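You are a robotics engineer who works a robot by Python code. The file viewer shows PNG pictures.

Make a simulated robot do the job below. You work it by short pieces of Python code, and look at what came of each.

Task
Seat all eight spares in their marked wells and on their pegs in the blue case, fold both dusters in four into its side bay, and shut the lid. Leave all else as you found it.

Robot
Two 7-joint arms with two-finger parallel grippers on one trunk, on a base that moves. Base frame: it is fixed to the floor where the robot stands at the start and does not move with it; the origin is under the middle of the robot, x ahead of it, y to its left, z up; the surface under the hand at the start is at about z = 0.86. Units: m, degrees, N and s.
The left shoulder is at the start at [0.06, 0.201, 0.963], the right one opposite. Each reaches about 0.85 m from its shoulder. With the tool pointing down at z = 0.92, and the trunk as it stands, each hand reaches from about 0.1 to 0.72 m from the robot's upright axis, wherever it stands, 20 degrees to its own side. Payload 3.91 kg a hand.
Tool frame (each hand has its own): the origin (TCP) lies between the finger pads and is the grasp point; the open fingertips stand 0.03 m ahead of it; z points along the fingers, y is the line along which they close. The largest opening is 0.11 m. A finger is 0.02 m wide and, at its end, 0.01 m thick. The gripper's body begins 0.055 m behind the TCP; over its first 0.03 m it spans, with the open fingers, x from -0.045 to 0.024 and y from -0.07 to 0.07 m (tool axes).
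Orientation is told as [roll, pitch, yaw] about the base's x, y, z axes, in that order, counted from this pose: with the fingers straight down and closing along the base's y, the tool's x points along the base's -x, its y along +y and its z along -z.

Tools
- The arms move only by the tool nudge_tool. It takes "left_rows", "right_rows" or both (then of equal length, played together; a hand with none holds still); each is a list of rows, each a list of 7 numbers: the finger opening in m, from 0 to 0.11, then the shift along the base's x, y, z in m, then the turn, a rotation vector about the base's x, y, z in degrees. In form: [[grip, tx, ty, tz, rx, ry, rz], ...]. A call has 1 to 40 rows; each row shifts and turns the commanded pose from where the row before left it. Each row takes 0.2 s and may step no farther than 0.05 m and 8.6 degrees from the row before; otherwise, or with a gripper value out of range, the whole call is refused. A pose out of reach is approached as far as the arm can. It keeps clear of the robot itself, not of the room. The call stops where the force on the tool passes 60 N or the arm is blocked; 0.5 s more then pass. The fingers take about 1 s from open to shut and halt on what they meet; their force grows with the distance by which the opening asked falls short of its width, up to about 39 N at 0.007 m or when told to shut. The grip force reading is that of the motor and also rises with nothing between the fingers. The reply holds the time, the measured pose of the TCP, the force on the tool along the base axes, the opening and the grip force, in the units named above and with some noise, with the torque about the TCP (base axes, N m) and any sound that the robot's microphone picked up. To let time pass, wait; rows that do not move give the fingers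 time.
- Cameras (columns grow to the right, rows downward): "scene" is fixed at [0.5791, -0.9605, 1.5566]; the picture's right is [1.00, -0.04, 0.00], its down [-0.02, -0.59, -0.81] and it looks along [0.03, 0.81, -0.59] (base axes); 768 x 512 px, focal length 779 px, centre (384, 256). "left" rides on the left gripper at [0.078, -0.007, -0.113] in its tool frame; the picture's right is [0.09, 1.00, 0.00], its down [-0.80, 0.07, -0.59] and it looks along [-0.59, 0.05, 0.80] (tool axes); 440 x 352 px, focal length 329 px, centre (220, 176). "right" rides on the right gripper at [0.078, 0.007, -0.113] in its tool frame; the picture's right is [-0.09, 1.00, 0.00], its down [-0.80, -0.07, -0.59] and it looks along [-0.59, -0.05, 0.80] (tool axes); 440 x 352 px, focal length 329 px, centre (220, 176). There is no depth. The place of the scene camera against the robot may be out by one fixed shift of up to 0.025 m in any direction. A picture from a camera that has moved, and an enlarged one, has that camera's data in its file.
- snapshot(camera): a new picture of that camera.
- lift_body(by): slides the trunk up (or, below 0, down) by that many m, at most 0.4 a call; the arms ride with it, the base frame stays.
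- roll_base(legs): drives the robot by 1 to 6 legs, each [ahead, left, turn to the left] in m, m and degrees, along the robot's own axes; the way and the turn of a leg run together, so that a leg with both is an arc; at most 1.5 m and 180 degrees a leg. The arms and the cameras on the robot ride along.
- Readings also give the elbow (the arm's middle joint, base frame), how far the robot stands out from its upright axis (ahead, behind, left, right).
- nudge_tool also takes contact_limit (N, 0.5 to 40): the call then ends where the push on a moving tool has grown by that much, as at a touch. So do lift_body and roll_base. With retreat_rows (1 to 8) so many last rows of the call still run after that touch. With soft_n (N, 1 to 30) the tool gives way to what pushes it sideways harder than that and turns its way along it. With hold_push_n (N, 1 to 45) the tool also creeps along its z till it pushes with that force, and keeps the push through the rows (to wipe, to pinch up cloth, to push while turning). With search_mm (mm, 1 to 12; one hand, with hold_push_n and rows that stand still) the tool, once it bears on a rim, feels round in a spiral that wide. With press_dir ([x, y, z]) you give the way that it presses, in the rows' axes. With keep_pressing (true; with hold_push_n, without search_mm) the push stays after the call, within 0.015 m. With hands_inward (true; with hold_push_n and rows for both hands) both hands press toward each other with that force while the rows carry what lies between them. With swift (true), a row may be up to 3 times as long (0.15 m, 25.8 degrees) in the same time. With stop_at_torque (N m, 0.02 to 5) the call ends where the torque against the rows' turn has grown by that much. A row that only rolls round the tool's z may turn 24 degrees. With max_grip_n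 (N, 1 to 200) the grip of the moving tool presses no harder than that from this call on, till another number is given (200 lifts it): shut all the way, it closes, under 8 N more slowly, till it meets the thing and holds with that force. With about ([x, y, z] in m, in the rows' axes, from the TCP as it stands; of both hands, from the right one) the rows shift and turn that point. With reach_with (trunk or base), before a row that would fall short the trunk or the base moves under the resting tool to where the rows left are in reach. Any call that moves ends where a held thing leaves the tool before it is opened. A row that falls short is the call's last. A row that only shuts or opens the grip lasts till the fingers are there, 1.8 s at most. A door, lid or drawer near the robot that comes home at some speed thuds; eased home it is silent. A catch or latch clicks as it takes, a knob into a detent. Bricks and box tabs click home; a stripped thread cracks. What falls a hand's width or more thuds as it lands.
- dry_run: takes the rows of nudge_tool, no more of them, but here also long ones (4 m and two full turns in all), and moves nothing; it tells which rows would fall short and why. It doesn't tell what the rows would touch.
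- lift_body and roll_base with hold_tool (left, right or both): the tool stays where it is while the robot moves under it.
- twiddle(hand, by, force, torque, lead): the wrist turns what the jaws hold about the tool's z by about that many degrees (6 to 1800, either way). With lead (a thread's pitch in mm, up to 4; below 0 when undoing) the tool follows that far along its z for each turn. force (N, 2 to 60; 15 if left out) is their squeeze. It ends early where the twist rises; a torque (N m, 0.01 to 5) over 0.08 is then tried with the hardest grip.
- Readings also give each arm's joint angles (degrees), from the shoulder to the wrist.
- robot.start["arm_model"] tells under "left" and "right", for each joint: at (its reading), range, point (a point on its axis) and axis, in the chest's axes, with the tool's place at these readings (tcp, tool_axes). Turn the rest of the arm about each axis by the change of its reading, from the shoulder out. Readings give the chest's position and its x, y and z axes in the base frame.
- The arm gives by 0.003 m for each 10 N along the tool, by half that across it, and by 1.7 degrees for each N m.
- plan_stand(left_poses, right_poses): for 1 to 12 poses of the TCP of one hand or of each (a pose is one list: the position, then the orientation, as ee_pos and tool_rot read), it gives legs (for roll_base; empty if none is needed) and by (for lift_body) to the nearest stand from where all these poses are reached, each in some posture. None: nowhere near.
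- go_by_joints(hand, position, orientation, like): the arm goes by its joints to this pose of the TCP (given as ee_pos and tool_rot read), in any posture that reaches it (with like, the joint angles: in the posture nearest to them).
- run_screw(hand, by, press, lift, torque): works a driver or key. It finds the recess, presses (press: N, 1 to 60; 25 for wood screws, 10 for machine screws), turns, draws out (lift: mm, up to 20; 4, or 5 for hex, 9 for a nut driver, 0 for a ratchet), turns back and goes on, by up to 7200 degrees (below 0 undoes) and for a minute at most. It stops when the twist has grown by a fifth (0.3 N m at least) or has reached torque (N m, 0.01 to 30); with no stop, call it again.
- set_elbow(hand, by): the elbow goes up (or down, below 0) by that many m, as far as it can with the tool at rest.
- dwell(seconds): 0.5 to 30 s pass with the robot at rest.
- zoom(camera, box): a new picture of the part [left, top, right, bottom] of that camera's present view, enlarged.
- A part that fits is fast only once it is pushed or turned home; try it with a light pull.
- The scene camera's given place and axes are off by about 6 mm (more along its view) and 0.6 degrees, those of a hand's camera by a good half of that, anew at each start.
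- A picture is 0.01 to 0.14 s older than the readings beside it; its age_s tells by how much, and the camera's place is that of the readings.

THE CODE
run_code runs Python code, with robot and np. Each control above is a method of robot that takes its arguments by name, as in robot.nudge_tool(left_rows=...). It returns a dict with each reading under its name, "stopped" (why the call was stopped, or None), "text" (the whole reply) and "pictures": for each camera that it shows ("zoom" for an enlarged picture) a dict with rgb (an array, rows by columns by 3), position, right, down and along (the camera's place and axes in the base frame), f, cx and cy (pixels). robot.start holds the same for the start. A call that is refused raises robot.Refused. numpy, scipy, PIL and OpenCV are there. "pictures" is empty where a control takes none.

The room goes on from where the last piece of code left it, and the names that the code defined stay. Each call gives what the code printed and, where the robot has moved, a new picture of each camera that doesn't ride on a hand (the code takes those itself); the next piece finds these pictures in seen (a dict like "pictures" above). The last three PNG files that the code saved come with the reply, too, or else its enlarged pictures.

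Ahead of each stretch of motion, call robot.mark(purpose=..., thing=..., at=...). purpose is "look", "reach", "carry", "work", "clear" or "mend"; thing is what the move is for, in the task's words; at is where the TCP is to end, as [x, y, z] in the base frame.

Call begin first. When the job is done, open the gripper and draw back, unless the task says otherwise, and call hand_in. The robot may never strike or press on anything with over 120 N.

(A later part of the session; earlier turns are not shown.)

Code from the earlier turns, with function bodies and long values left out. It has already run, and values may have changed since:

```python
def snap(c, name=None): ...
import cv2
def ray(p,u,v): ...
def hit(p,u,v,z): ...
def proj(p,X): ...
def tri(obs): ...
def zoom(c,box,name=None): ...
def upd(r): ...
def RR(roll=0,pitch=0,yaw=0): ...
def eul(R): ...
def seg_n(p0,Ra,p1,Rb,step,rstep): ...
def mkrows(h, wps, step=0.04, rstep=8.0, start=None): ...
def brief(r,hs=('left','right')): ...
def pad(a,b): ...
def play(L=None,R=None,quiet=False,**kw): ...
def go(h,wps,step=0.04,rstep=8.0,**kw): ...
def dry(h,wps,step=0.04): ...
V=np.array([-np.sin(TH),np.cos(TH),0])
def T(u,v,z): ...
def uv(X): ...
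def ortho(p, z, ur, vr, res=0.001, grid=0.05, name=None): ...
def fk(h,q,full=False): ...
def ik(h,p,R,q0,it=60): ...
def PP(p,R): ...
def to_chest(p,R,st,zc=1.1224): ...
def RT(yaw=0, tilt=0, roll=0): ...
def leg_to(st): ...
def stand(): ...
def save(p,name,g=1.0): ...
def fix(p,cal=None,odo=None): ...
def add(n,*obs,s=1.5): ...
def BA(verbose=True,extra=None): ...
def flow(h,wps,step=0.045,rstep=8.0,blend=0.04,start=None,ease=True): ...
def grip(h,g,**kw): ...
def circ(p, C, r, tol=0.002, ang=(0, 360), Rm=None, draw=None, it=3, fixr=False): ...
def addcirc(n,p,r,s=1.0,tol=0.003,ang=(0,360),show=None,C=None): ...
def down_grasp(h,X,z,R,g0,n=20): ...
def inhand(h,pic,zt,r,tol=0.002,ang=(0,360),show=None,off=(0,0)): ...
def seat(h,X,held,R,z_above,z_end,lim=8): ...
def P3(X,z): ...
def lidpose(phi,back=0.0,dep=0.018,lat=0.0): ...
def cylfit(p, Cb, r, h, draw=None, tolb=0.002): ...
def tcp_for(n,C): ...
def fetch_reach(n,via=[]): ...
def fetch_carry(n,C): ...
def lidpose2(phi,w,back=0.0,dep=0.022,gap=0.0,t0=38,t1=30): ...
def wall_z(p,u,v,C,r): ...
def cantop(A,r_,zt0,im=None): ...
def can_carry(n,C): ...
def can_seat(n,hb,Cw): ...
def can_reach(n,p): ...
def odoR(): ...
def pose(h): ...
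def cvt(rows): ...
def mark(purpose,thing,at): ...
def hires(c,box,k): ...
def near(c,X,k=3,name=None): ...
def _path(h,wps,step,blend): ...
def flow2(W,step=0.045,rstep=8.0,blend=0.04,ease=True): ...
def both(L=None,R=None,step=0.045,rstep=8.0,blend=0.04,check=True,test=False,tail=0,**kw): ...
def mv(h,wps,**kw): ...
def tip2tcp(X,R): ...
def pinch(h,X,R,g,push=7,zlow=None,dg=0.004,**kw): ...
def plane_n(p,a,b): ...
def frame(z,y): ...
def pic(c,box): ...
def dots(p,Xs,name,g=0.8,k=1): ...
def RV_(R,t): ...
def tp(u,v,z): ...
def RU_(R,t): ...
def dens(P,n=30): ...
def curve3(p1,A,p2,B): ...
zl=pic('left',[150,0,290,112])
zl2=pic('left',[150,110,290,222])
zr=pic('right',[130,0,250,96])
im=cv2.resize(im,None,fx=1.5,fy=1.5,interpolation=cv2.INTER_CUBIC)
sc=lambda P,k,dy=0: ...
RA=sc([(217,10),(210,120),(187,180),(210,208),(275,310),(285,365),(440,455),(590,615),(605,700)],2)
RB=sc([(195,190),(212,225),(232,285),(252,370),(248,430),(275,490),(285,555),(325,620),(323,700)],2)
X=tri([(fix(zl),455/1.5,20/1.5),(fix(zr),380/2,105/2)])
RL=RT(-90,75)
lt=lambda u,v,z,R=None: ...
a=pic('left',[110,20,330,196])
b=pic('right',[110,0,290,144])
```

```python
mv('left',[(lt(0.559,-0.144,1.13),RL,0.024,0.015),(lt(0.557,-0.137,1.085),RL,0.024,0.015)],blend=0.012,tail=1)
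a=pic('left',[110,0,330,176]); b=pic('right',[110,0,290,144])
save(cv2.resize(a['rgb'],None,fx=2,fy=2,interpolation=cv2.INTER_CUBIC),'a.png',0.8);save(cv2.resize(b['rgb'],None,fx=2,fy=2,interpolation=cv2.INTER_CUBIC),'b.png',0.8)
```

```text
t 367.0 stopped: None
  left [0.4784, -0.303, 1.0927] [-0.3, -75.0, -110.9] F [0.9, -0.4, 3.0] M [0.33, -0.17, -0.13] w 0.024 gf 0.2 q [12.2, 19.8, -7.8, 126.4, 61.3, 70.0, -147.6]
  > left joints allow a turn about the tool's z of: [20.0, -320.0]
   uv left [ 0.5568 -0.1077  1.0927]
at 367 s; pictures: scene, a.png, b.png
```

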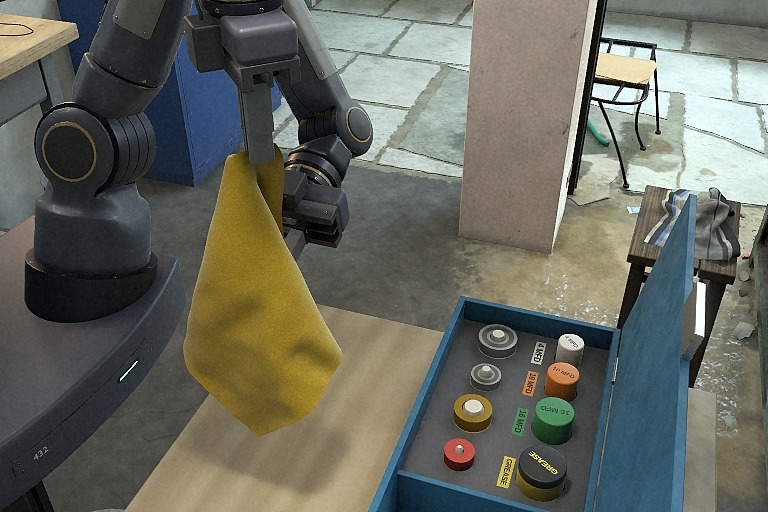

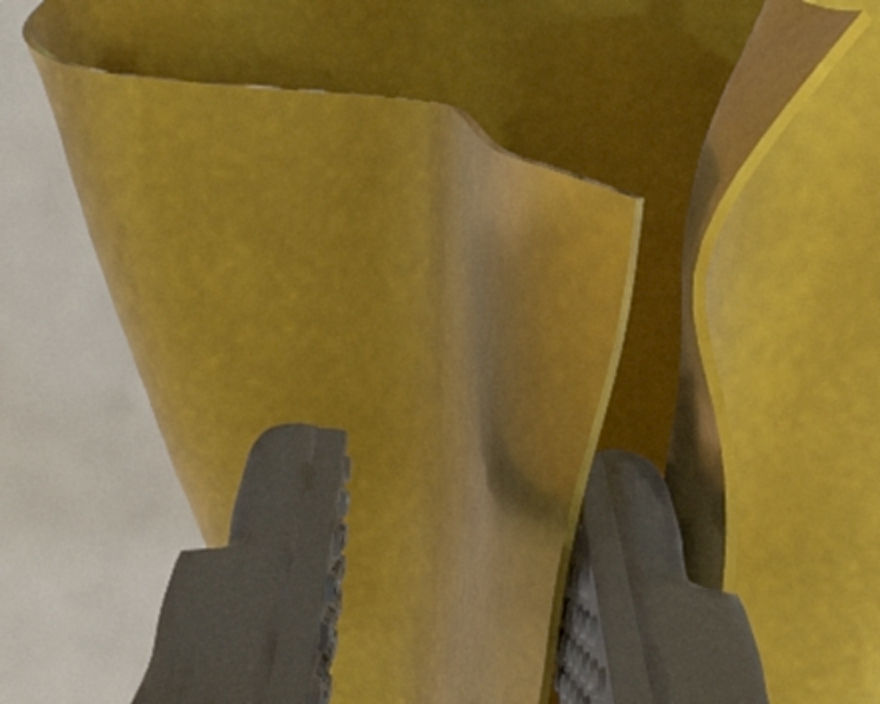

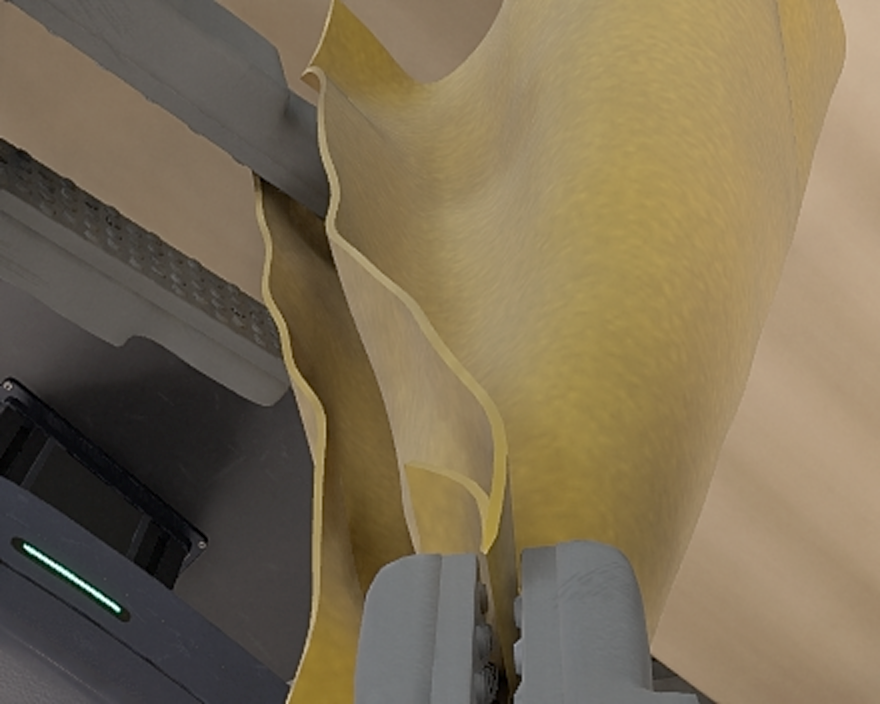

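```python
RB=sc([(250,150),(255,175),(267,245),(266,290),(283,330),(290,365),(322,420),(320,600)],2)
curve3(fix(a),sc([(640,198),(625,320),(590,470),(563,570),(547,700)],2),fix(b),RB)
for P in [(640,198),(500,150),(445,103)]:
    o,d=ray(fix(a),P[0]/2,P[1]/2)
    for v in [-0.10,-0.11,-0.12,-0.13,-0.14]:
        t=(v-o@V)/(d@V); print(P,uv(o+t*d))
p,R=pose('left'); print('tip',uv(p+0.03*R[:,2]))
```

```text
(320.0, 99.0) [125.  75.] [ 0.5637 -0.1107  1.0504] 11.2
(312.5, 160.0) [125.  75.] [ 0.5652 -0.1107  1.0604] 8.6
(295.0, 235.0) [125.  75.] [ 0.5662 -0.1107  1.0736] 3.6
(281.5, 285.0) [125.  76.] [ 0.5667 -0.1109  1.0832] 0.0
(273.5, 350.0) [128.  92.] [ 0.5672 -0.114   1.0981] 0.1
(640, 198) [ 0.5675 -0.1     1.049 ]
(640, 198) [ 0.5691 -0.11    1.049 ]
(640, 198) [ 0.5707 -0.12    1.049 ]
(640, 198) [ 0.5723 -0.13    1.049 ]
(640, 198) [ 0.574 -0.14   1.049]
(500, 150) [ 0.5559 -0.1     1.0464]
(500, 150) [ 0.5565 -0.11    1.0462]
(500, 150) [ 0.5571 -0.12    1.046 ]
(500, 150) [ 0.5577 -0.13    1.0458]
(500, 150) [ 0.5583 -0.14    1.0456]
(445, 103) [ 0.5512 -0.1     1.0435]
(445, 103) [ 0.5514 -0.11    1.043 ]
(445, 103) [ 0.5516 -0.12    1.0425]
(445, 103) [ 0.5518 -0.13    1.042 ]
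(445, 103) [ 0.552  -0.14    1.0415]
tip [ 0.5569 -0.1367  1.0849]
at 367 s; pictures: none, as the robot has not moved
```

```python
mv('left',[(lt(0.557,-0.129,1.058),RL,0.024,0.012)],tail=1)
a=pic('left',[110,20,330,196])
grip('left',0.0)
b=pic('left',[110,20,330,196]); c=pic('right',[110,0,290,144])
save(np.concatenate([a['rgb'],b['rgb'],c['rgb']],1),'a.png',0.8)
```

```text
t 368.2 stopped: None
  left [0.4816, -0.2957, 1.0656] [-0.3, -75.0, -110.9] F [1.0, -0.4, 3.0] M [0.33, -0.17, -0.14] w 0.024 gf 0.1 q [13.2, 24.7, -10.4, 126.1, 61.5, 70.5, -153.6]
  > left joints allow a turn about the tool's z of: [20.0, -330.0]
   uv left [ 0.5572 -0.0997  1.0656]
t 369.0 stopped: None
  left [0.4819, -0.2963, 1.066] [-0.5, -75.1, -110.7] F [0.8, -0.4, 3.0] M [0.32, -0.17, -0.12] w 0.0019 gf 39.5 q [13.2, 24.8, -10.4, 126.0, 61.6, 70.5, -153.4]
  > left joints allow a turn about the tool's z of: [20.0, -330.0]
at 369 s; pictures: scene, a.png
```

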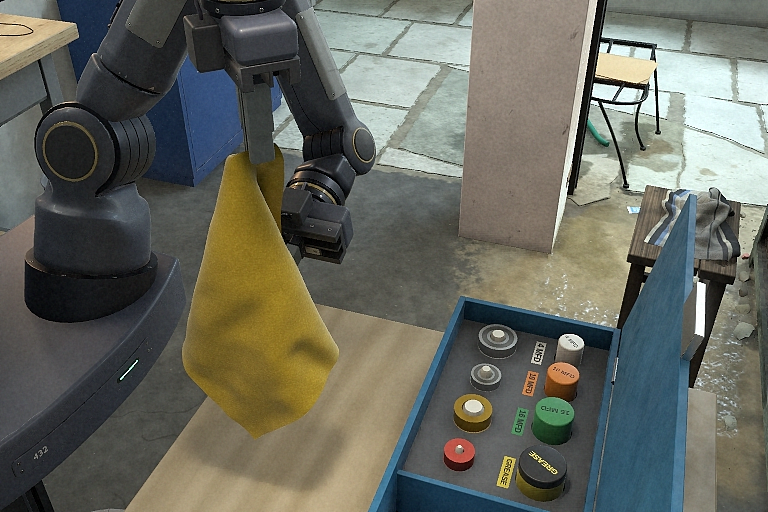

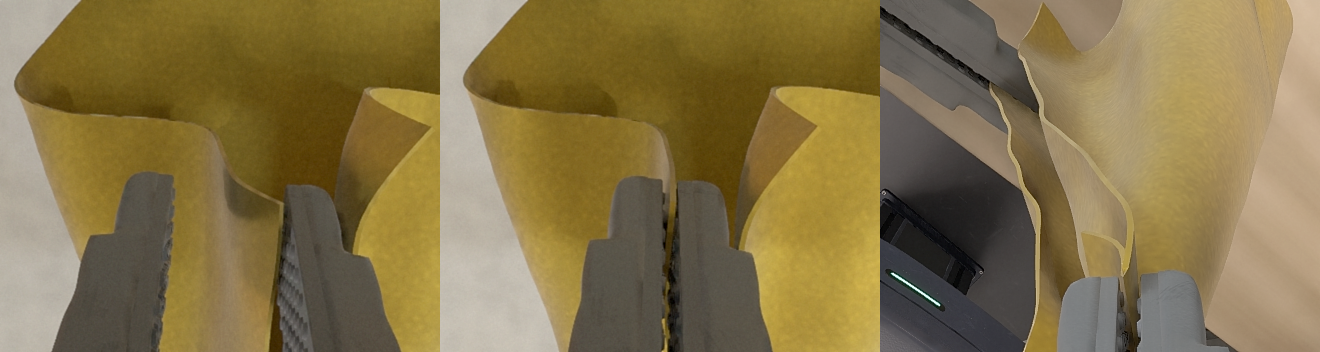

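```python
mark('work','yellow duster',T(0.50,0.02,1.16))
tt=lambda u,v,z,R:(tip2tcp(T(u,v,z),R),R,0.0)
WL=[tt(0.55,-0.07,1.09,RT(-90,55)),tt(0.53,-0.015,1.125,RT(-90,28)),tt(0.50,0.025,1.135,RT(-90,0))]
WR=[tt(0.575,-0.16,1.225,RT(185)),tt(0.54,-0.175,1.175,RT(138)),tt(0.50,-0.18,1.11,RT(90))]
both(L=WL,R=WR,test=True)
both(L=WL,R=WR,step=0.03,tail=4)
ys=hires('scene',[0,200,450,512],2); save(ys,'a.png',0.8)
yl=hires('left',[0,0,440,352],1); yr=hires('right',[0,0,440,352],1); save(np.concatenate([yl['rgb'],yr['rgb']],1),'b.png',0.8)
```

```text
18 every row is in reach
t 373.6 stopped: None
  left [0.4733, -0.1582, 1.1649] [-0.1, -0.2, -111.6] F [-0.3, -0.1, -0.1] M [0.0, -0.05, 0.0] w 0.0019 gf 39.1 q [-2.0, -12.6, 8.4, 118.2, -18.1, 78.5, -70.3]
  right [0.3986, -0.35, 1.1401] [0.3, 0.4, 69.1] F [-0.1, -0.2, 0.1] M [0.04, -0.01, 0.02] w 0.0026 gf 16.3 q [-48.1, 23.3, 3.6, 102.7, -14.6, 71.1, -37.5]
  > left joints allow a turn about the tool's z of: [110.0, -320.0] | right joints allow a turn about the tool's z of: [240.0, -180.0]
   uv left [0.4996 0.0254 1.1649]
   uv right [ 0.4995 -0.1805  1.1401]
at 374 s; pictures: scene, a.png, b.png
```

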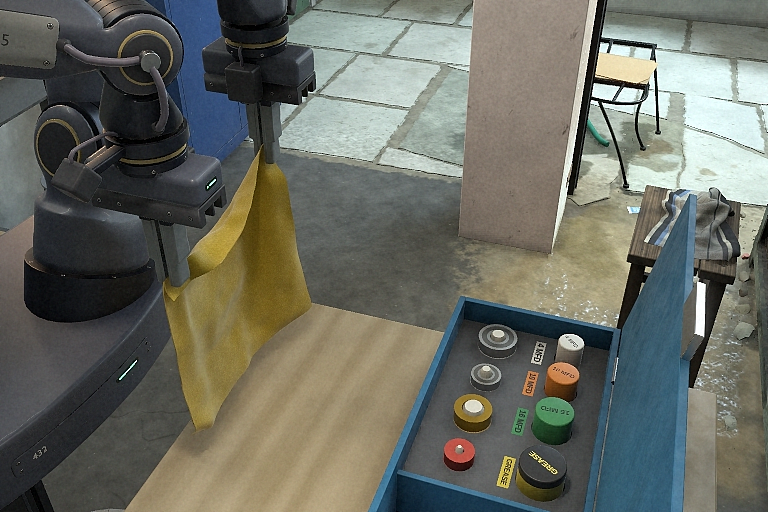

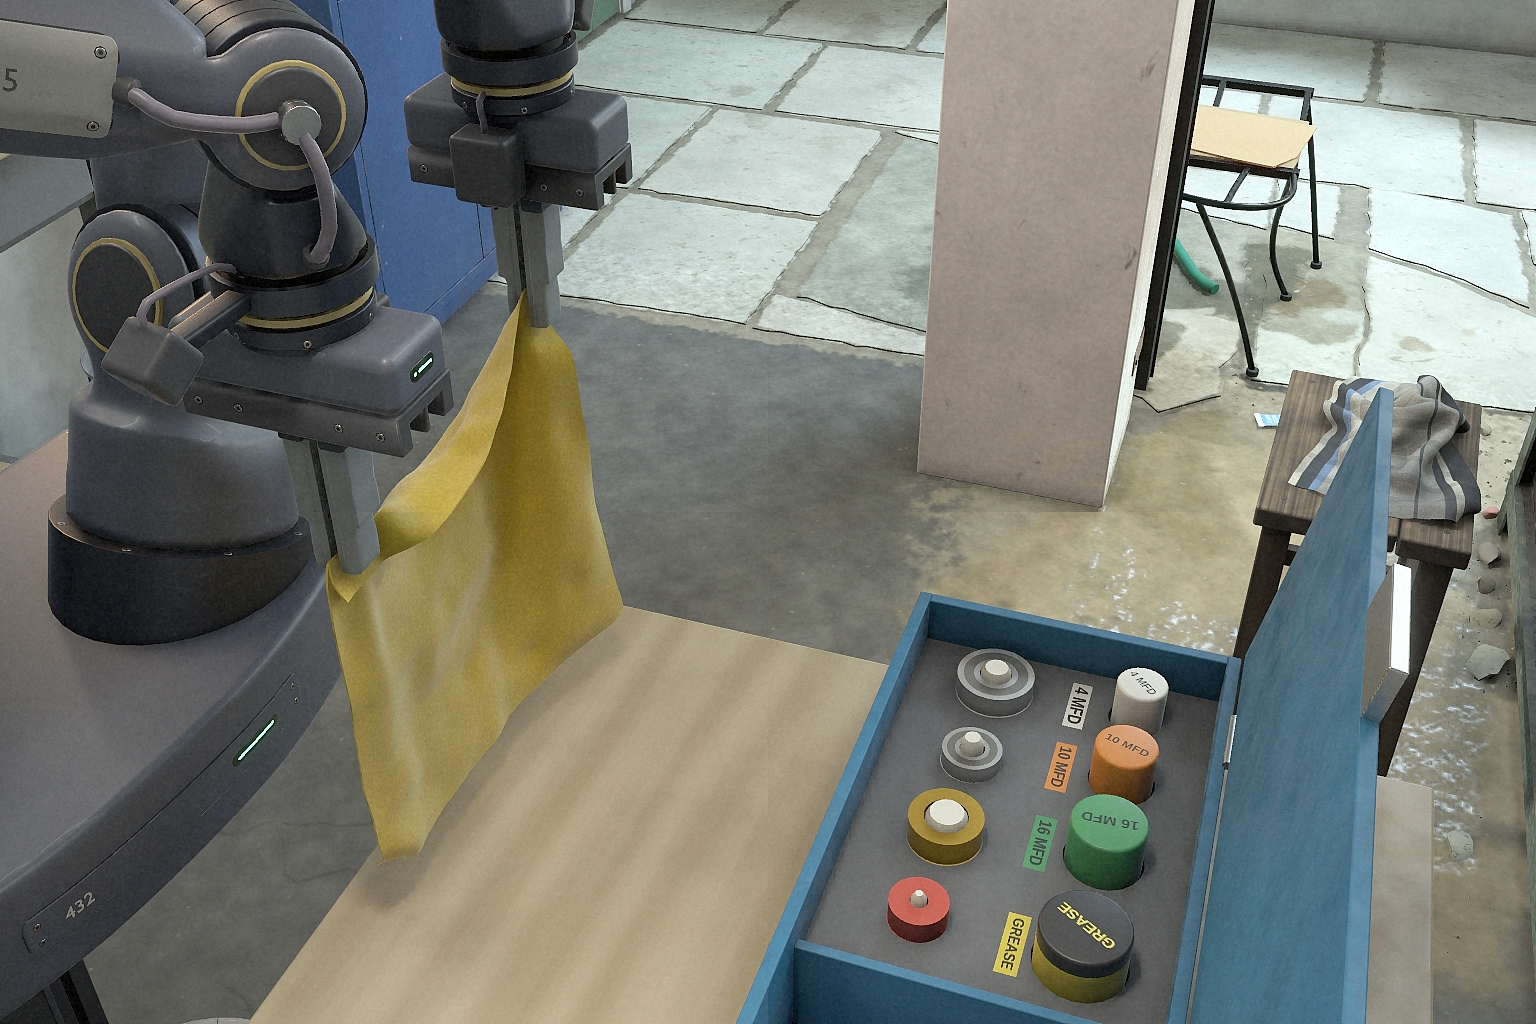

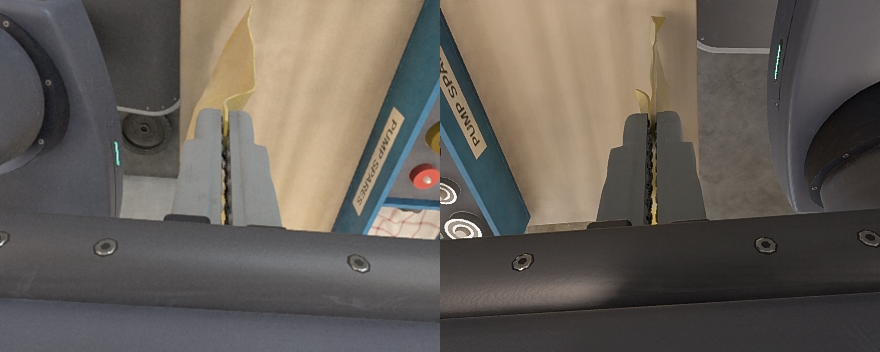

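```python
yl=pic('left',[150,0,330,144]); yr=pic('right',[130,0,310,144]); 
s1=pic('scene',[130,370,280,470]); s2=pic('scene',[240,260,390,360])
save(np.concatenate([yl['rgb'],yr['rgb']],1),'a.png',0.8); save(np.concatenate([s1['rgb'],s2['rgb']],1),'b.png',0.8)
```

```text
at 374 s; pictures: a.png, b.png
```

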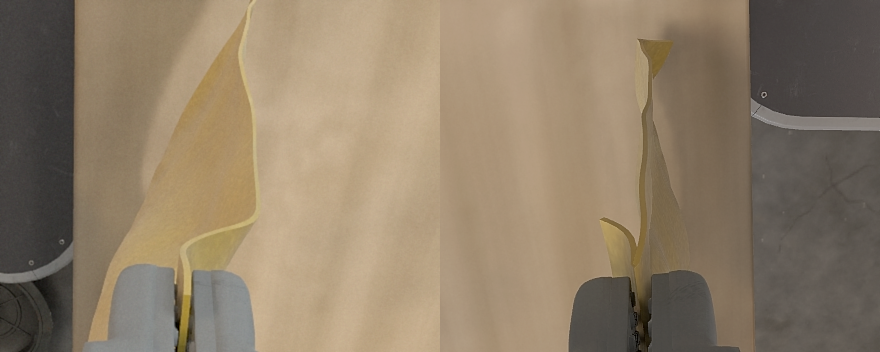

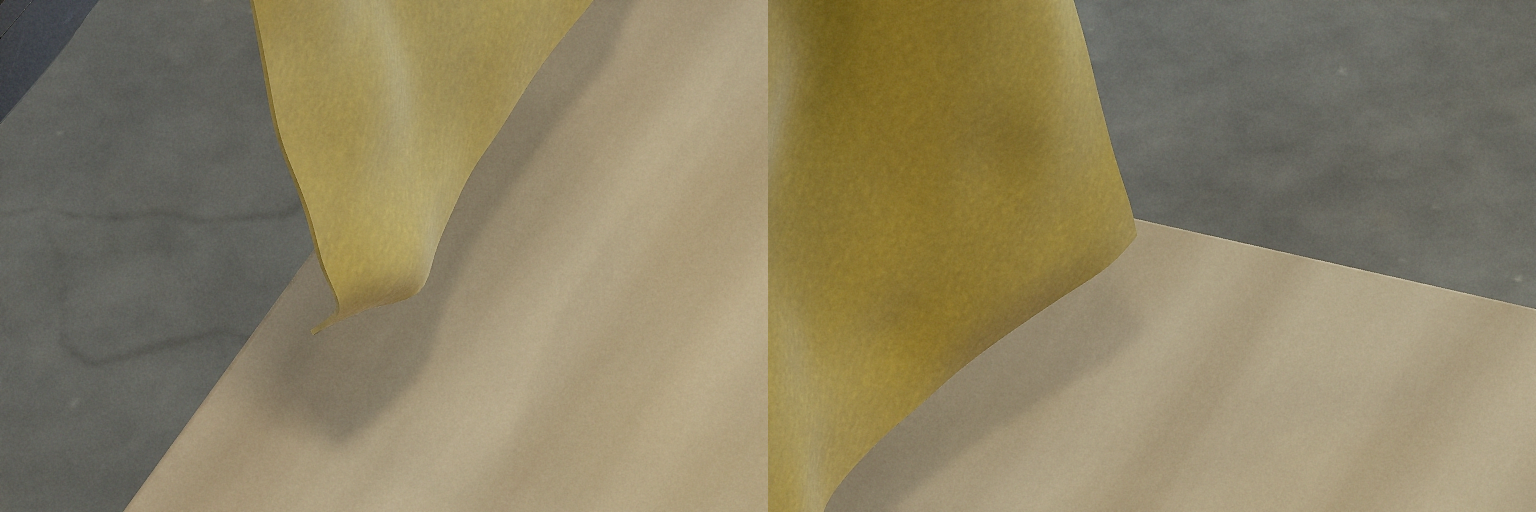

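```python
X=tri([(fix(s1),311,333),(fix(yr),672-440,41)]); print('C4',uv(X[0]),X[1])
X=tri([(fix(s2),1136-768,236),(fix(yl),252,0)]); print('C3',uv(X[0]),X[1])
X=tri([(fix(ys),347,603),(fix(yr),601-440,218)]); print('C1',uv(X[0]),X[1])
for P in [(508,718),(560,665),(450,800)]:
    o,d=ray(fix(ys),*P)
    for zz in [0.89,0.90,0.91]: print(P,uv(o+d*(zz-o[2])/d[2]))
```

```text
C4 [ 0.4867 -0.1906  0.8944] [array([-0.2,  0.1]), array([-0.1,  0.1])]
C3 [0.5291 0.0462 0.9079] [array([-7.6,  0.8]), array([ 4.7, -2.1])]
C1 [ 0.5063 -0.1973  1.0978] [array([-0.2,  0.1]), array([-0.3,  0.5])]
(508, 718) [ 0.4945 -0.0528  0.89  ]
(508, 718) [ 0.5003 -0.062   0.9   ]
(508, 718) [ 0.5061 -0.0711  0.91  ]
(560, 665) [0.5036 0.0033 0.89  ]
(560, 665) [ 0.5093 -0.0067  0.9   ]
(560, 665) [ 0.5149 -0.0167  0.91  ]
(450, 800) [ 0.4943 -0.127   0.89  ]
(450, 800) [ 0.5001 -0.135   0.9   ]
(450, 800) [ 0.5059 -0.1431  0.91  ]
at 374 s; pictures: none, as the robot has not moved
```

```python
RLv,RRv=RT(-90),RT(90)
path=[(0.52,1.095,0.0),(0.573,1.068,0.002),(0.638,1.015,0.003),(0.698,0.962,0.004)]
WL=[tt(u,0.03,z,RLv) for u,z,d in path]
WR=[tt(u-d,-0.186,z-0.012+d*0.5,RRv) for u,z,d in path]
mark('work','yellow duster',WL[-1][0])
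both(L=WL,R=WR,step=0.022,tail=2)
ys=hires('scene',[100,250,500,512],2); 
ortho(fix(ys),0.862,(0.45,0.75),(-0.25,0.12),0.0005,0.02,'a.png'); save(ys['rgb'][400:,200:1000],'b.png',0.8)
yl=hires('left',[0,0,440,352],1); yr=hires('right',[0,0,440,352],1); save(np.concatenate([yl['rgb'],yr['rgb']],1),'c.png',0.8)
```

```text
t 377.5 stopped: None
  left [0.6597, -0.2257, 0.991] [0.1, 0.4, -111.1] F [-0.3, -0.1, 0.1] M [0.0, -0.03, -0.01] w 0.0019 gf 39.3 q [5.3, 31.6, 1.3, 97.7, -27.1, 52.2, -71.4]
  right [0.5778, -0.4258, 0.9821] [-0.3, -0.3, 68.8] F [-0.1, -0.2, 0.0] M [0.03, -0.02, 0.03] w 0.0026 gf 15.9 q [-30.9, 55.4, -0.6, 78.4, -19.7, 57.7, -52.9]
  > left joints allow a turn about the tool's z of: [110.0, -310.0] | right joints allow a turn about the tool's z of: [270.0, -140.0]
   uv left [0.6977 0.0301 0.991 ]
   uv right [ 0.694  -0.1861  0.9821]
at 377 s; pictures: scene, a.png, b.png, c.png
```

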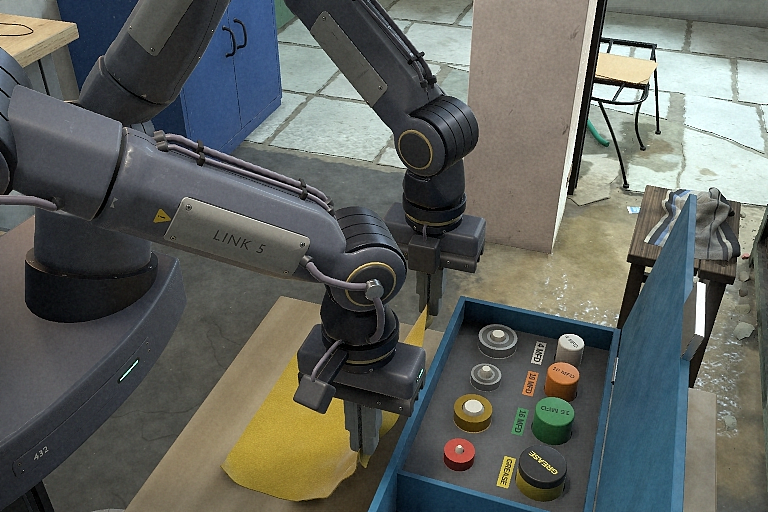

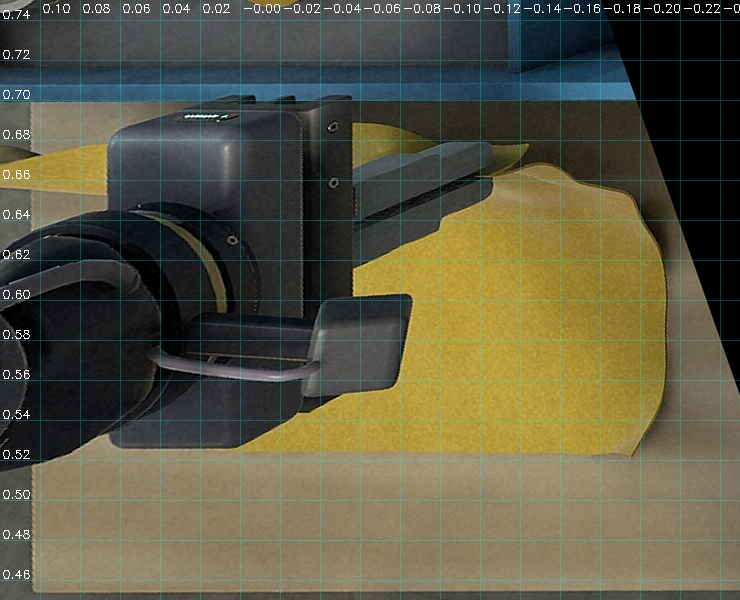

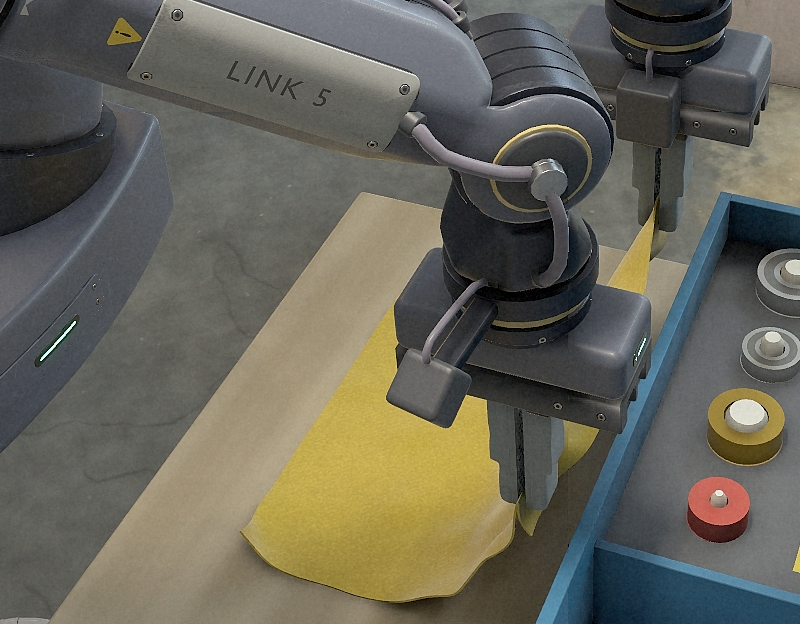

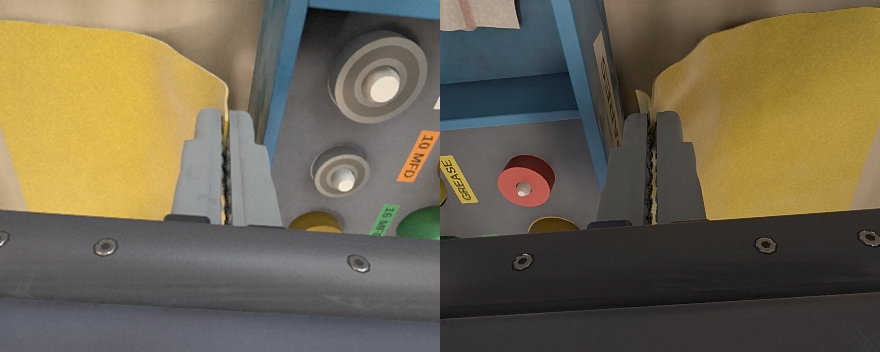

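```python
yl=hires('left',[0,0,440,352],2); yr=hires('right',[0,0,440,352],2)
i1=ortho(fix(yl),0.862,(0.48,0.72),(-0.09,0.10),0.0004,0.02); i2=ortho(fix(yr),0.862,(0.48,0.72),(-0.25,-0.06),0.0004,0.02)
save(np.concatenate([i1,i2],1),'a.png')
```

```text
at 377 s; pictures: a.png
```

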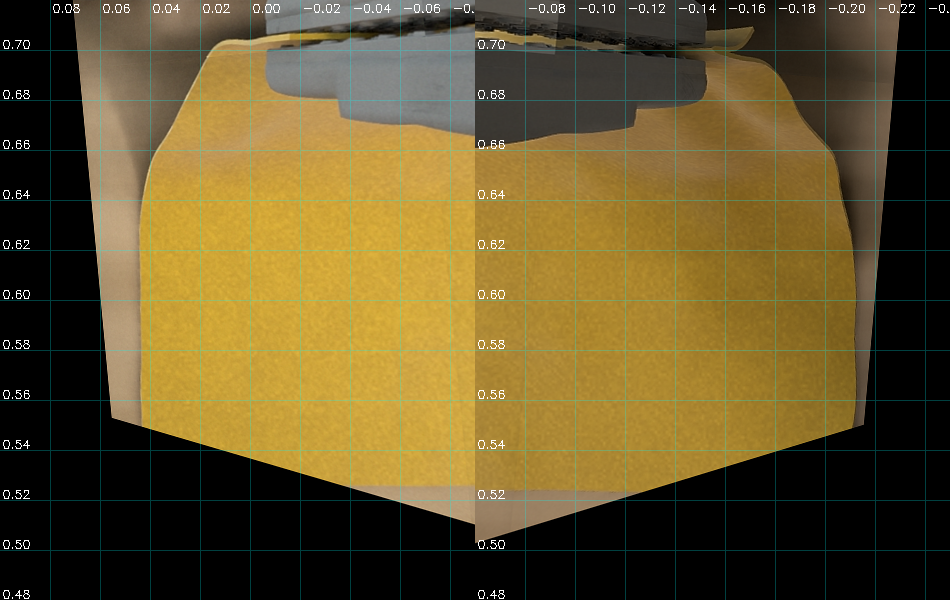

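```python
ax=np.array([0.654,0.862])
path=[(0.656,0.961,8),(0.612,0.951,16),(0.577,0.923,23),(0.554,0.896,28),(0.547,0.875,30)]
WL=[];WR=[]
for i,(u,z,t) in enumerate(path):
    d=np.array([u,z])-ax; r=np.linalg.norm(d); q=ax+d*(r-0.011)/r; f=min(1,(i+1)/3)
    WL.append(tt(u,0.03+0.0015*f,z,RV_(RLv,t))); WR.append(tt(q[0],-0.186-0.009*f,max(q[1],0.876),RV_(RRv,t)))
both(L=WL,R=WR,test=True)
mark('work','yellow duster',WL[-1][0])
both(L=WL,R=WR,step=0.022,blend=0.02,tail=2)
def look2(name='a.png',z=0.864):
    global yl,yr
    yl=hires('left',[0,0,440,352],2); yr=hires('right',[0,0,440,352],2)
    save(np.concatenate([yl['rgb'][:480],yr['rgb'][:480]],1),name,0.8)
look2()
ys=hires('scene',[100,250,500,512],2); save(ys['rgb'][400:,200:1000],'b.png',0.8)
```

```text
6 every row is in reach
t 380.5 stopped: None
  left [0.5057, -0.1643, 0.9013] [30.1, -0.3, -111.8] F [0.0, -0.3, -0.1] M [-0.02, 0.09, -0.03] w 0.0019 gf 38.8 q [25.3, 33.2, 7.0, 151.4, -162.6, 42.4, 52.1]
  right [0.4336, -0.3792, 0.9017] [-29.7, 0.1, 68.5] F [0.0, 0.0, -0.1] M [0.08, -0.01, 0.05] w 0.0026 gf 16.2 q [-84.1, 67.7, -41.8, 127.5, -30.3, -8.4, -5.8]
  > left joints allow a turn about the tool's z of: [220.0, -70.0] | right joints allow a turn about the tool's z of: [300.0, -80.0]
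   uv left [0.532  0.0315 0.9013]
   uv right [ 0.5427 -0.195   0.9017]
at 381 s; pictures: scene, a.png, b.png
```

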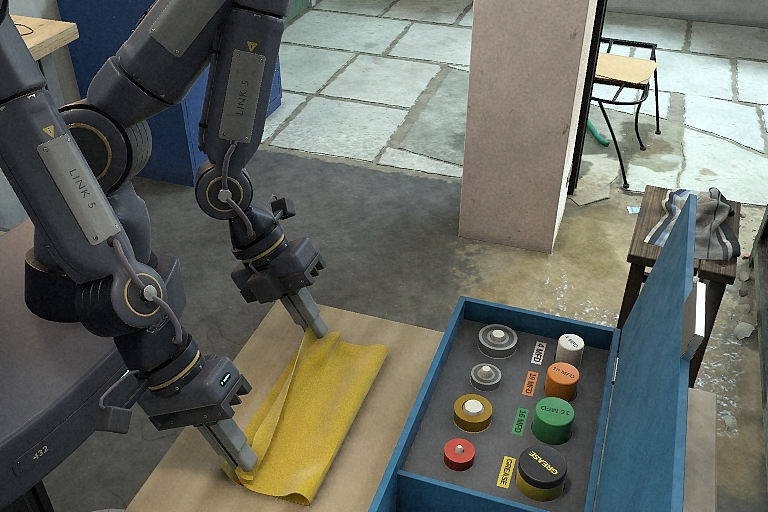

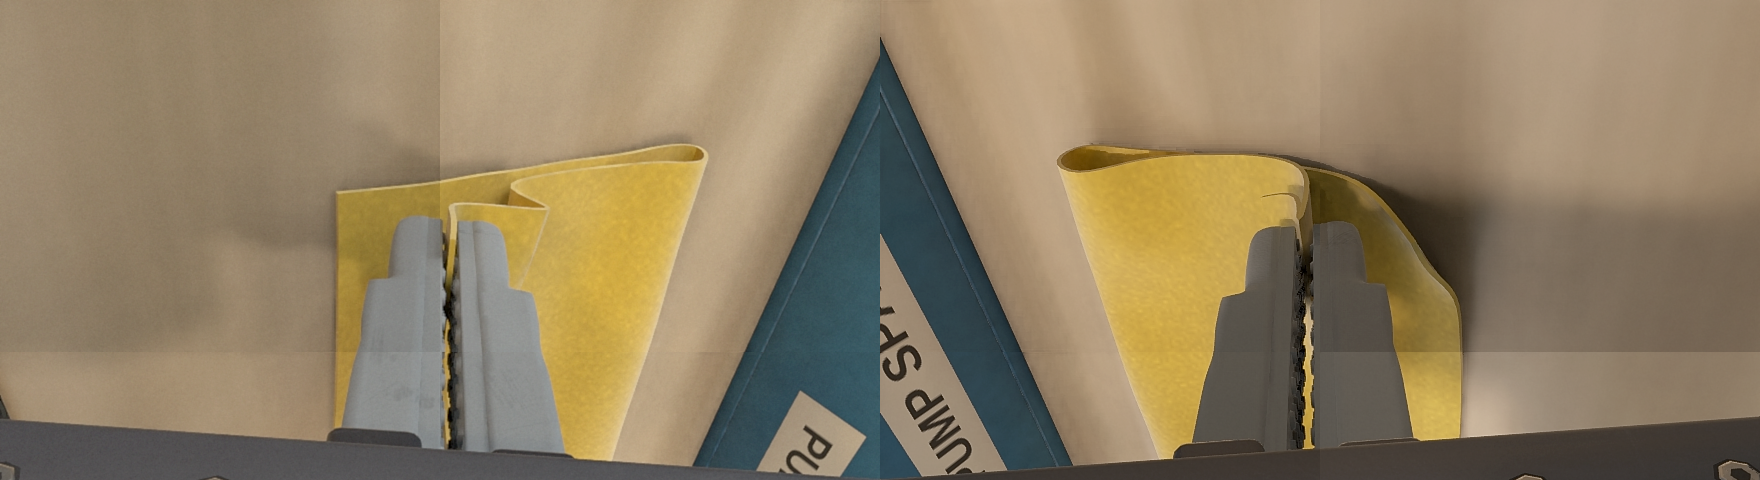

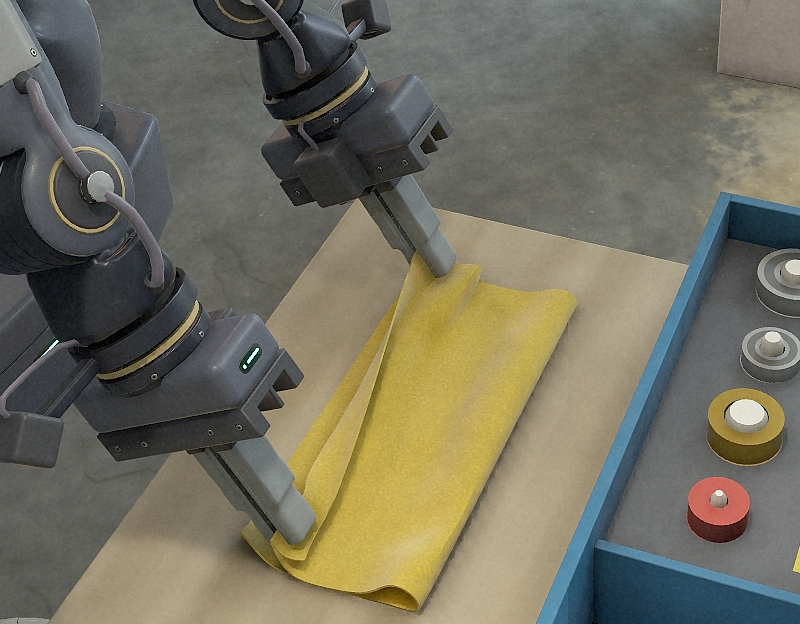

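```python
i1=ortho(fix(yl),0.866,(0.50,0.70),(-0.06,0.09),0.0003,0.02); i2=ortho(fix(yr),0.866,(0.50,0.70),(-0.25,-0.10),0.0003,0.02)
save(np.concatenate([i1,i2],1),'a.png')
zl=pic('left',[160,50,370,218]); s1=pic('scene',[270,305,400,392]); s2=pic('scene',[205,440,330,512])
save(cv2.resize(zl['rgb'],None,fx=2,fy=2,interpolation=cv2.INTER_CUBIC),'b.png',1.0); save(np.concatenate([s1['rgb'],s2['rgb']],1),'c.png',0.9)
```

```text
at 381 s; pictures: a.png, b.png, c.png
```

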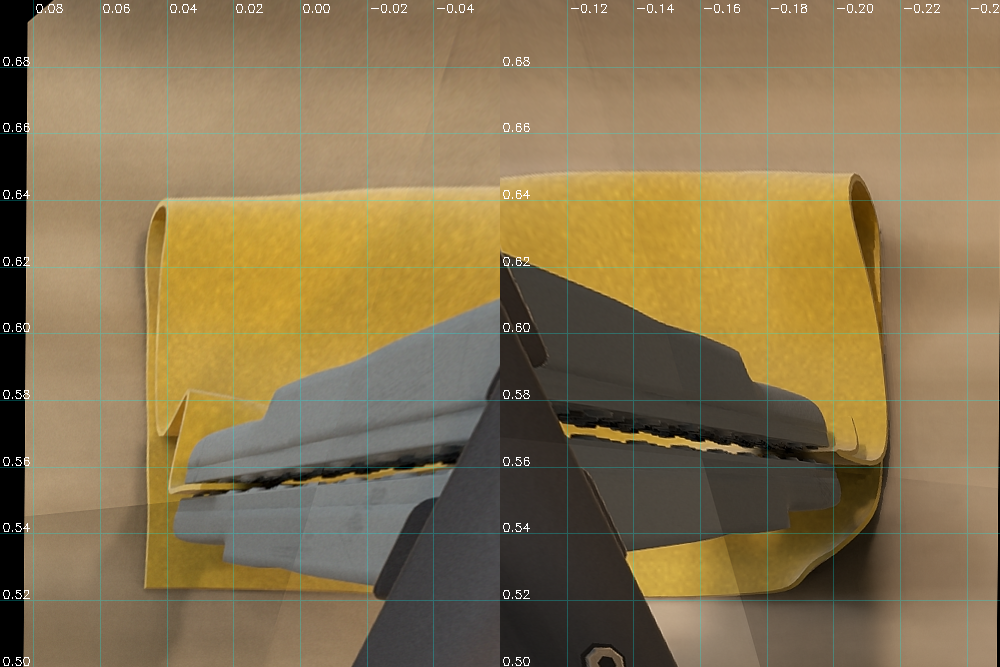

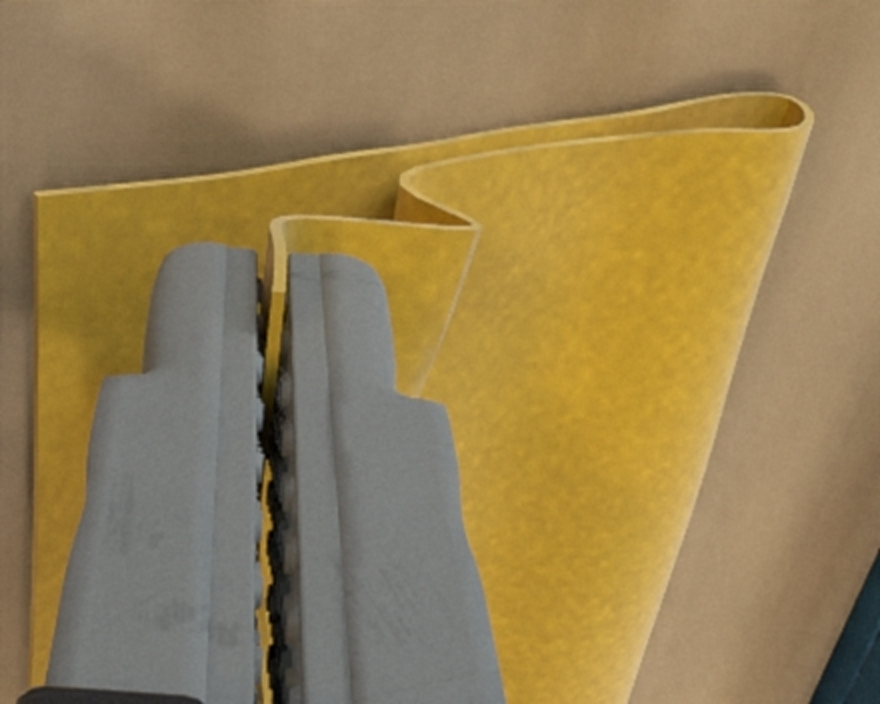

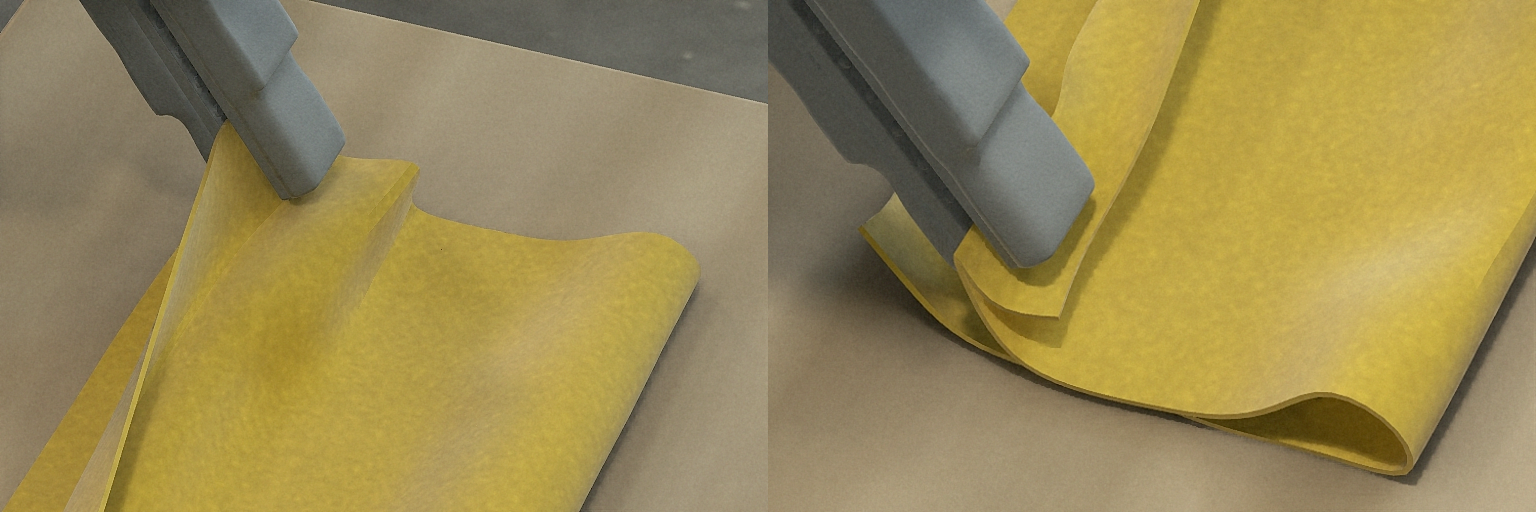

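```python
mark('clear','yellow duster',T(0.50,-0.19,0.96))
play(L=[[0.012,0,0,0,0,0,0]],R=[[0.014,0,0,0,0,0,0]])
pl,Rl=pose('left');pr,Rr=pose('right')
WL=[(pl-0.04*Rl[:,2],Rl,0.012,0.02),(T(0.53,0.08,1.02),RV_(RT(-90,10),15),0.03),(T(0.56,0.17,1.09),RT(-90,25),0.06)]
WR=[(pr-0.04*Rr[:,2],Rr,0.014,0.02),(T(0.54,-0.18,1.0),RV_(RT(70),15),0.03),(T(0.575,-0.14,1.06),RT(35),0.06)]
both(L=WL,R=WR,test=True)
both(L=WL,R=WR,blend=0.03)
ys=hires('scene',[100,250,500,512],2); save(ys['rgb'][400:,200:1000],'b.png',0.8)
yr=hires('right',[0,0,440,352],2); save(yr,'c.png',0.8)
ortho(fix(ys),0.866,(0.48,0.72),(-0.25,0.10),0.0004,0.02,'a.png');
```

```text
t 381.3 stopped: None
  left [0.506, -0.1637, 0.9016] [30.0, -0.4, -111.8] F [0.0, 0.5, -0.1] M [-0.07, 0.02, -0.04] w 0.0119 gf 0.1 q [25.4, 33.0, 6.9, 151.4, -162.6, 42.0, 52.1]
  right [0.4338, -0.3791, 0.9016] [-29.9, 0.1, 68.5] F [-0.2, -0.5, -0.1] M [0.04, -0.01, 0.03] w 0.0134 gf 0.1 q [-84.2, 67.9, -41.9, 127.6, -30.2, -8.6, -5.8]
  > left joints allow a turn about the tool's z of: [220.0, -70.0] | right joints allow a turn about the tool's z of: [300.0, -80.0]
11 left hand would fall short: row 2 (row 2: joint 4 at its end (1 is at the shoulder); short by 0.019 m and 0.0 degrees; another posture of the arm reaches the last pose; with reach_with the robot looks for a place from which the rows are in reach)
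Traceback (most recent call last):
  File "code119", line 7, in <module>
    both(L=WL,R=WR,blend=0.03)
    ~~~~^^^^^^^^^^^^^^^^^^^^^^
  File "code57", line 66, in both
    if 'short' in t or 'in reach' not in t: raise RuntimeError(t)
                                            ^^^^^^^^^^^^^^^^^^^^^
RuntimeError: left hand would fall short: row 2 (row 2: joint 4 at its end (1 is at the shoulder); short by 0.019 m and 0.0 degrees; another posture of the arm reaches the last pose; with reach_with the robot looks for a place from which the rows are in reach)
at 381 s; pictures: scene
```

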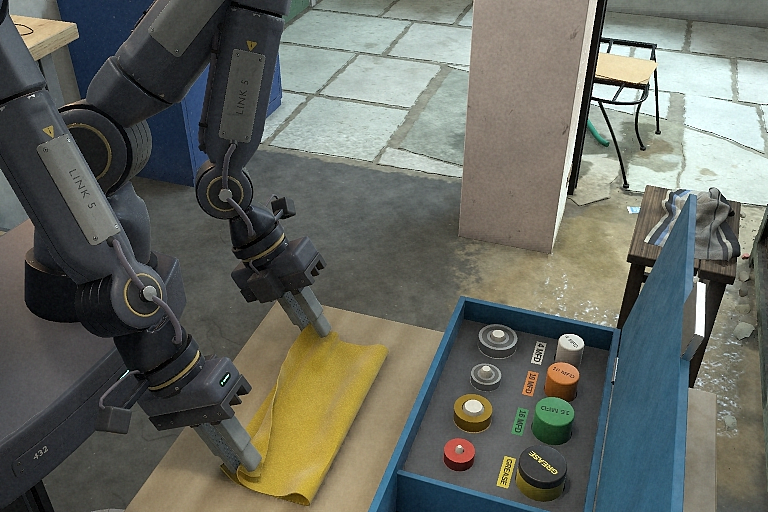

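```python
s1=pic('scene',[270,305,400,392]); s2=pic('scene',[205,440,330,512]); save(np.concatenate([s1['rgb'],s2['rgb']],1),'c.png',0.9)
zr=pic('right',[130,50,310,194]); save(cv2.resize(zr['rgb'],None,fx=2,fy=2,interpolation=cv2.INTER_CUBIC),'b.png',1.0)
tl=pl+0.03*Rl[:,2]
R1=RV_(RLv,22)
WL=[(tip2tcp(tl-0.035*Rl[:,2]+0.004*V,R1),R1,0.012,0.02),(T(0.53,0.08,1.01),RV_(RT(-90,10),8),0.03),(T(0.56,0.17,1.09),RT(-90,25),0.06)]
both(L=WL,R=WR,test=True)
```

```text
11 every row is in reach
at 382 s; pictures: scene, c.png, b.png
```

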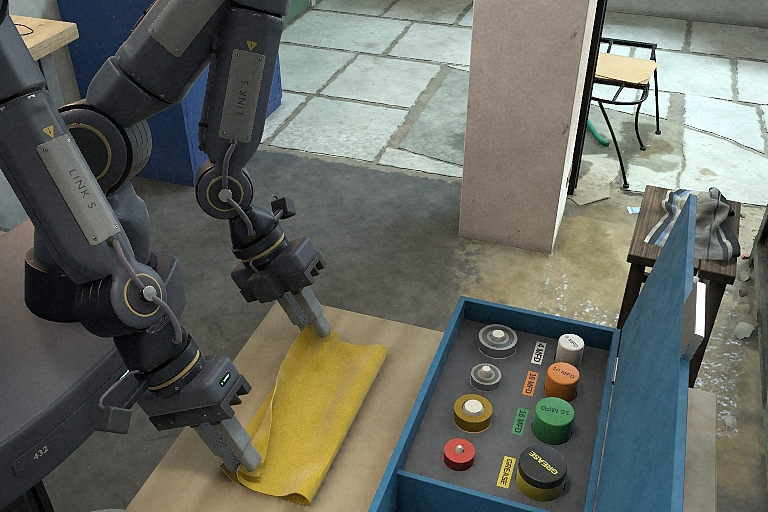

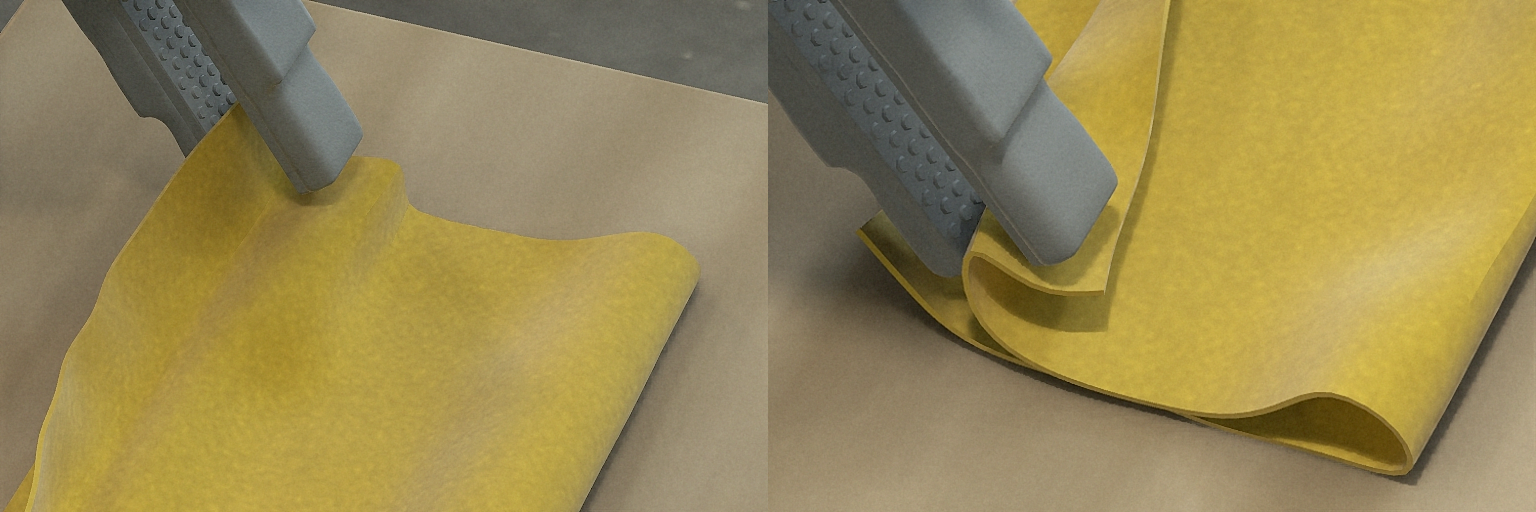

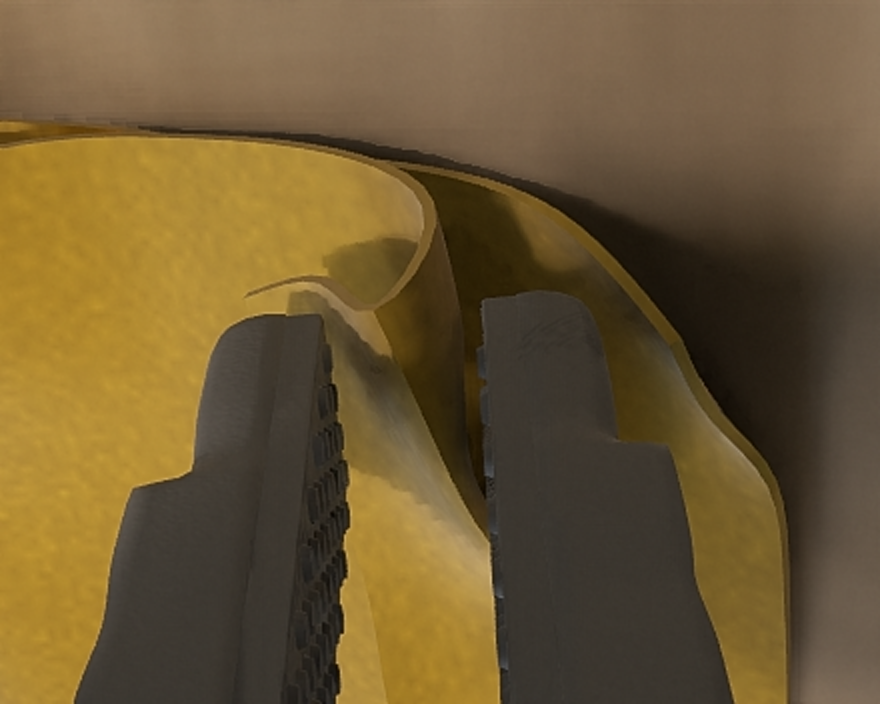

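```python
both(L=WL,R=WR,blend=0.03)
ys=hires('scene',[100,250,500,512],2); save(ys['rgb'][400:,200:1000],'b.png',0.8)
yr=hires('right',[0,0,440,352],2); save(yr,'c.png',0.8)
ortho(fix(ys),0.866,(0.48,0.72),(-0.25,0.10),0.0004,0.02,'a.png');
```

```text
t 385.7 stopped: None
  left [0.5824, -0.046, 1.0898] [-0.2, -24.8, -111.0] F [0.3, -0.2, 1.3] M [0.09, -0.02, -0.02] w 0.0598 gf 0.0 q [104.0, 38.1, 97.9, 102.6, -33.2, 82.6, -85.2]
  right [0.4836, -0.3387, 1.0605] [-0.2, 0.0, 13.7] F [-0.2, -0.3, 0.0] M [0.05, -0.03, 0.01] w 0.0595 gf 0.0 q [-59.2, 42.5, -20.0, 93.5, -1.7, 59.4, 3.1]
  > left joints allow a turn about the tool's z of: [110.0, -290.0] | right joints allow a turn about the tool's z of: [220.0, -220.0]
   uv left [0.5605 0.1695 1.0898]
   uv right [ 0.5746 -0.1391  1.0605]
at 386 s; pictures: scene, b.png, c.png, a.png
```

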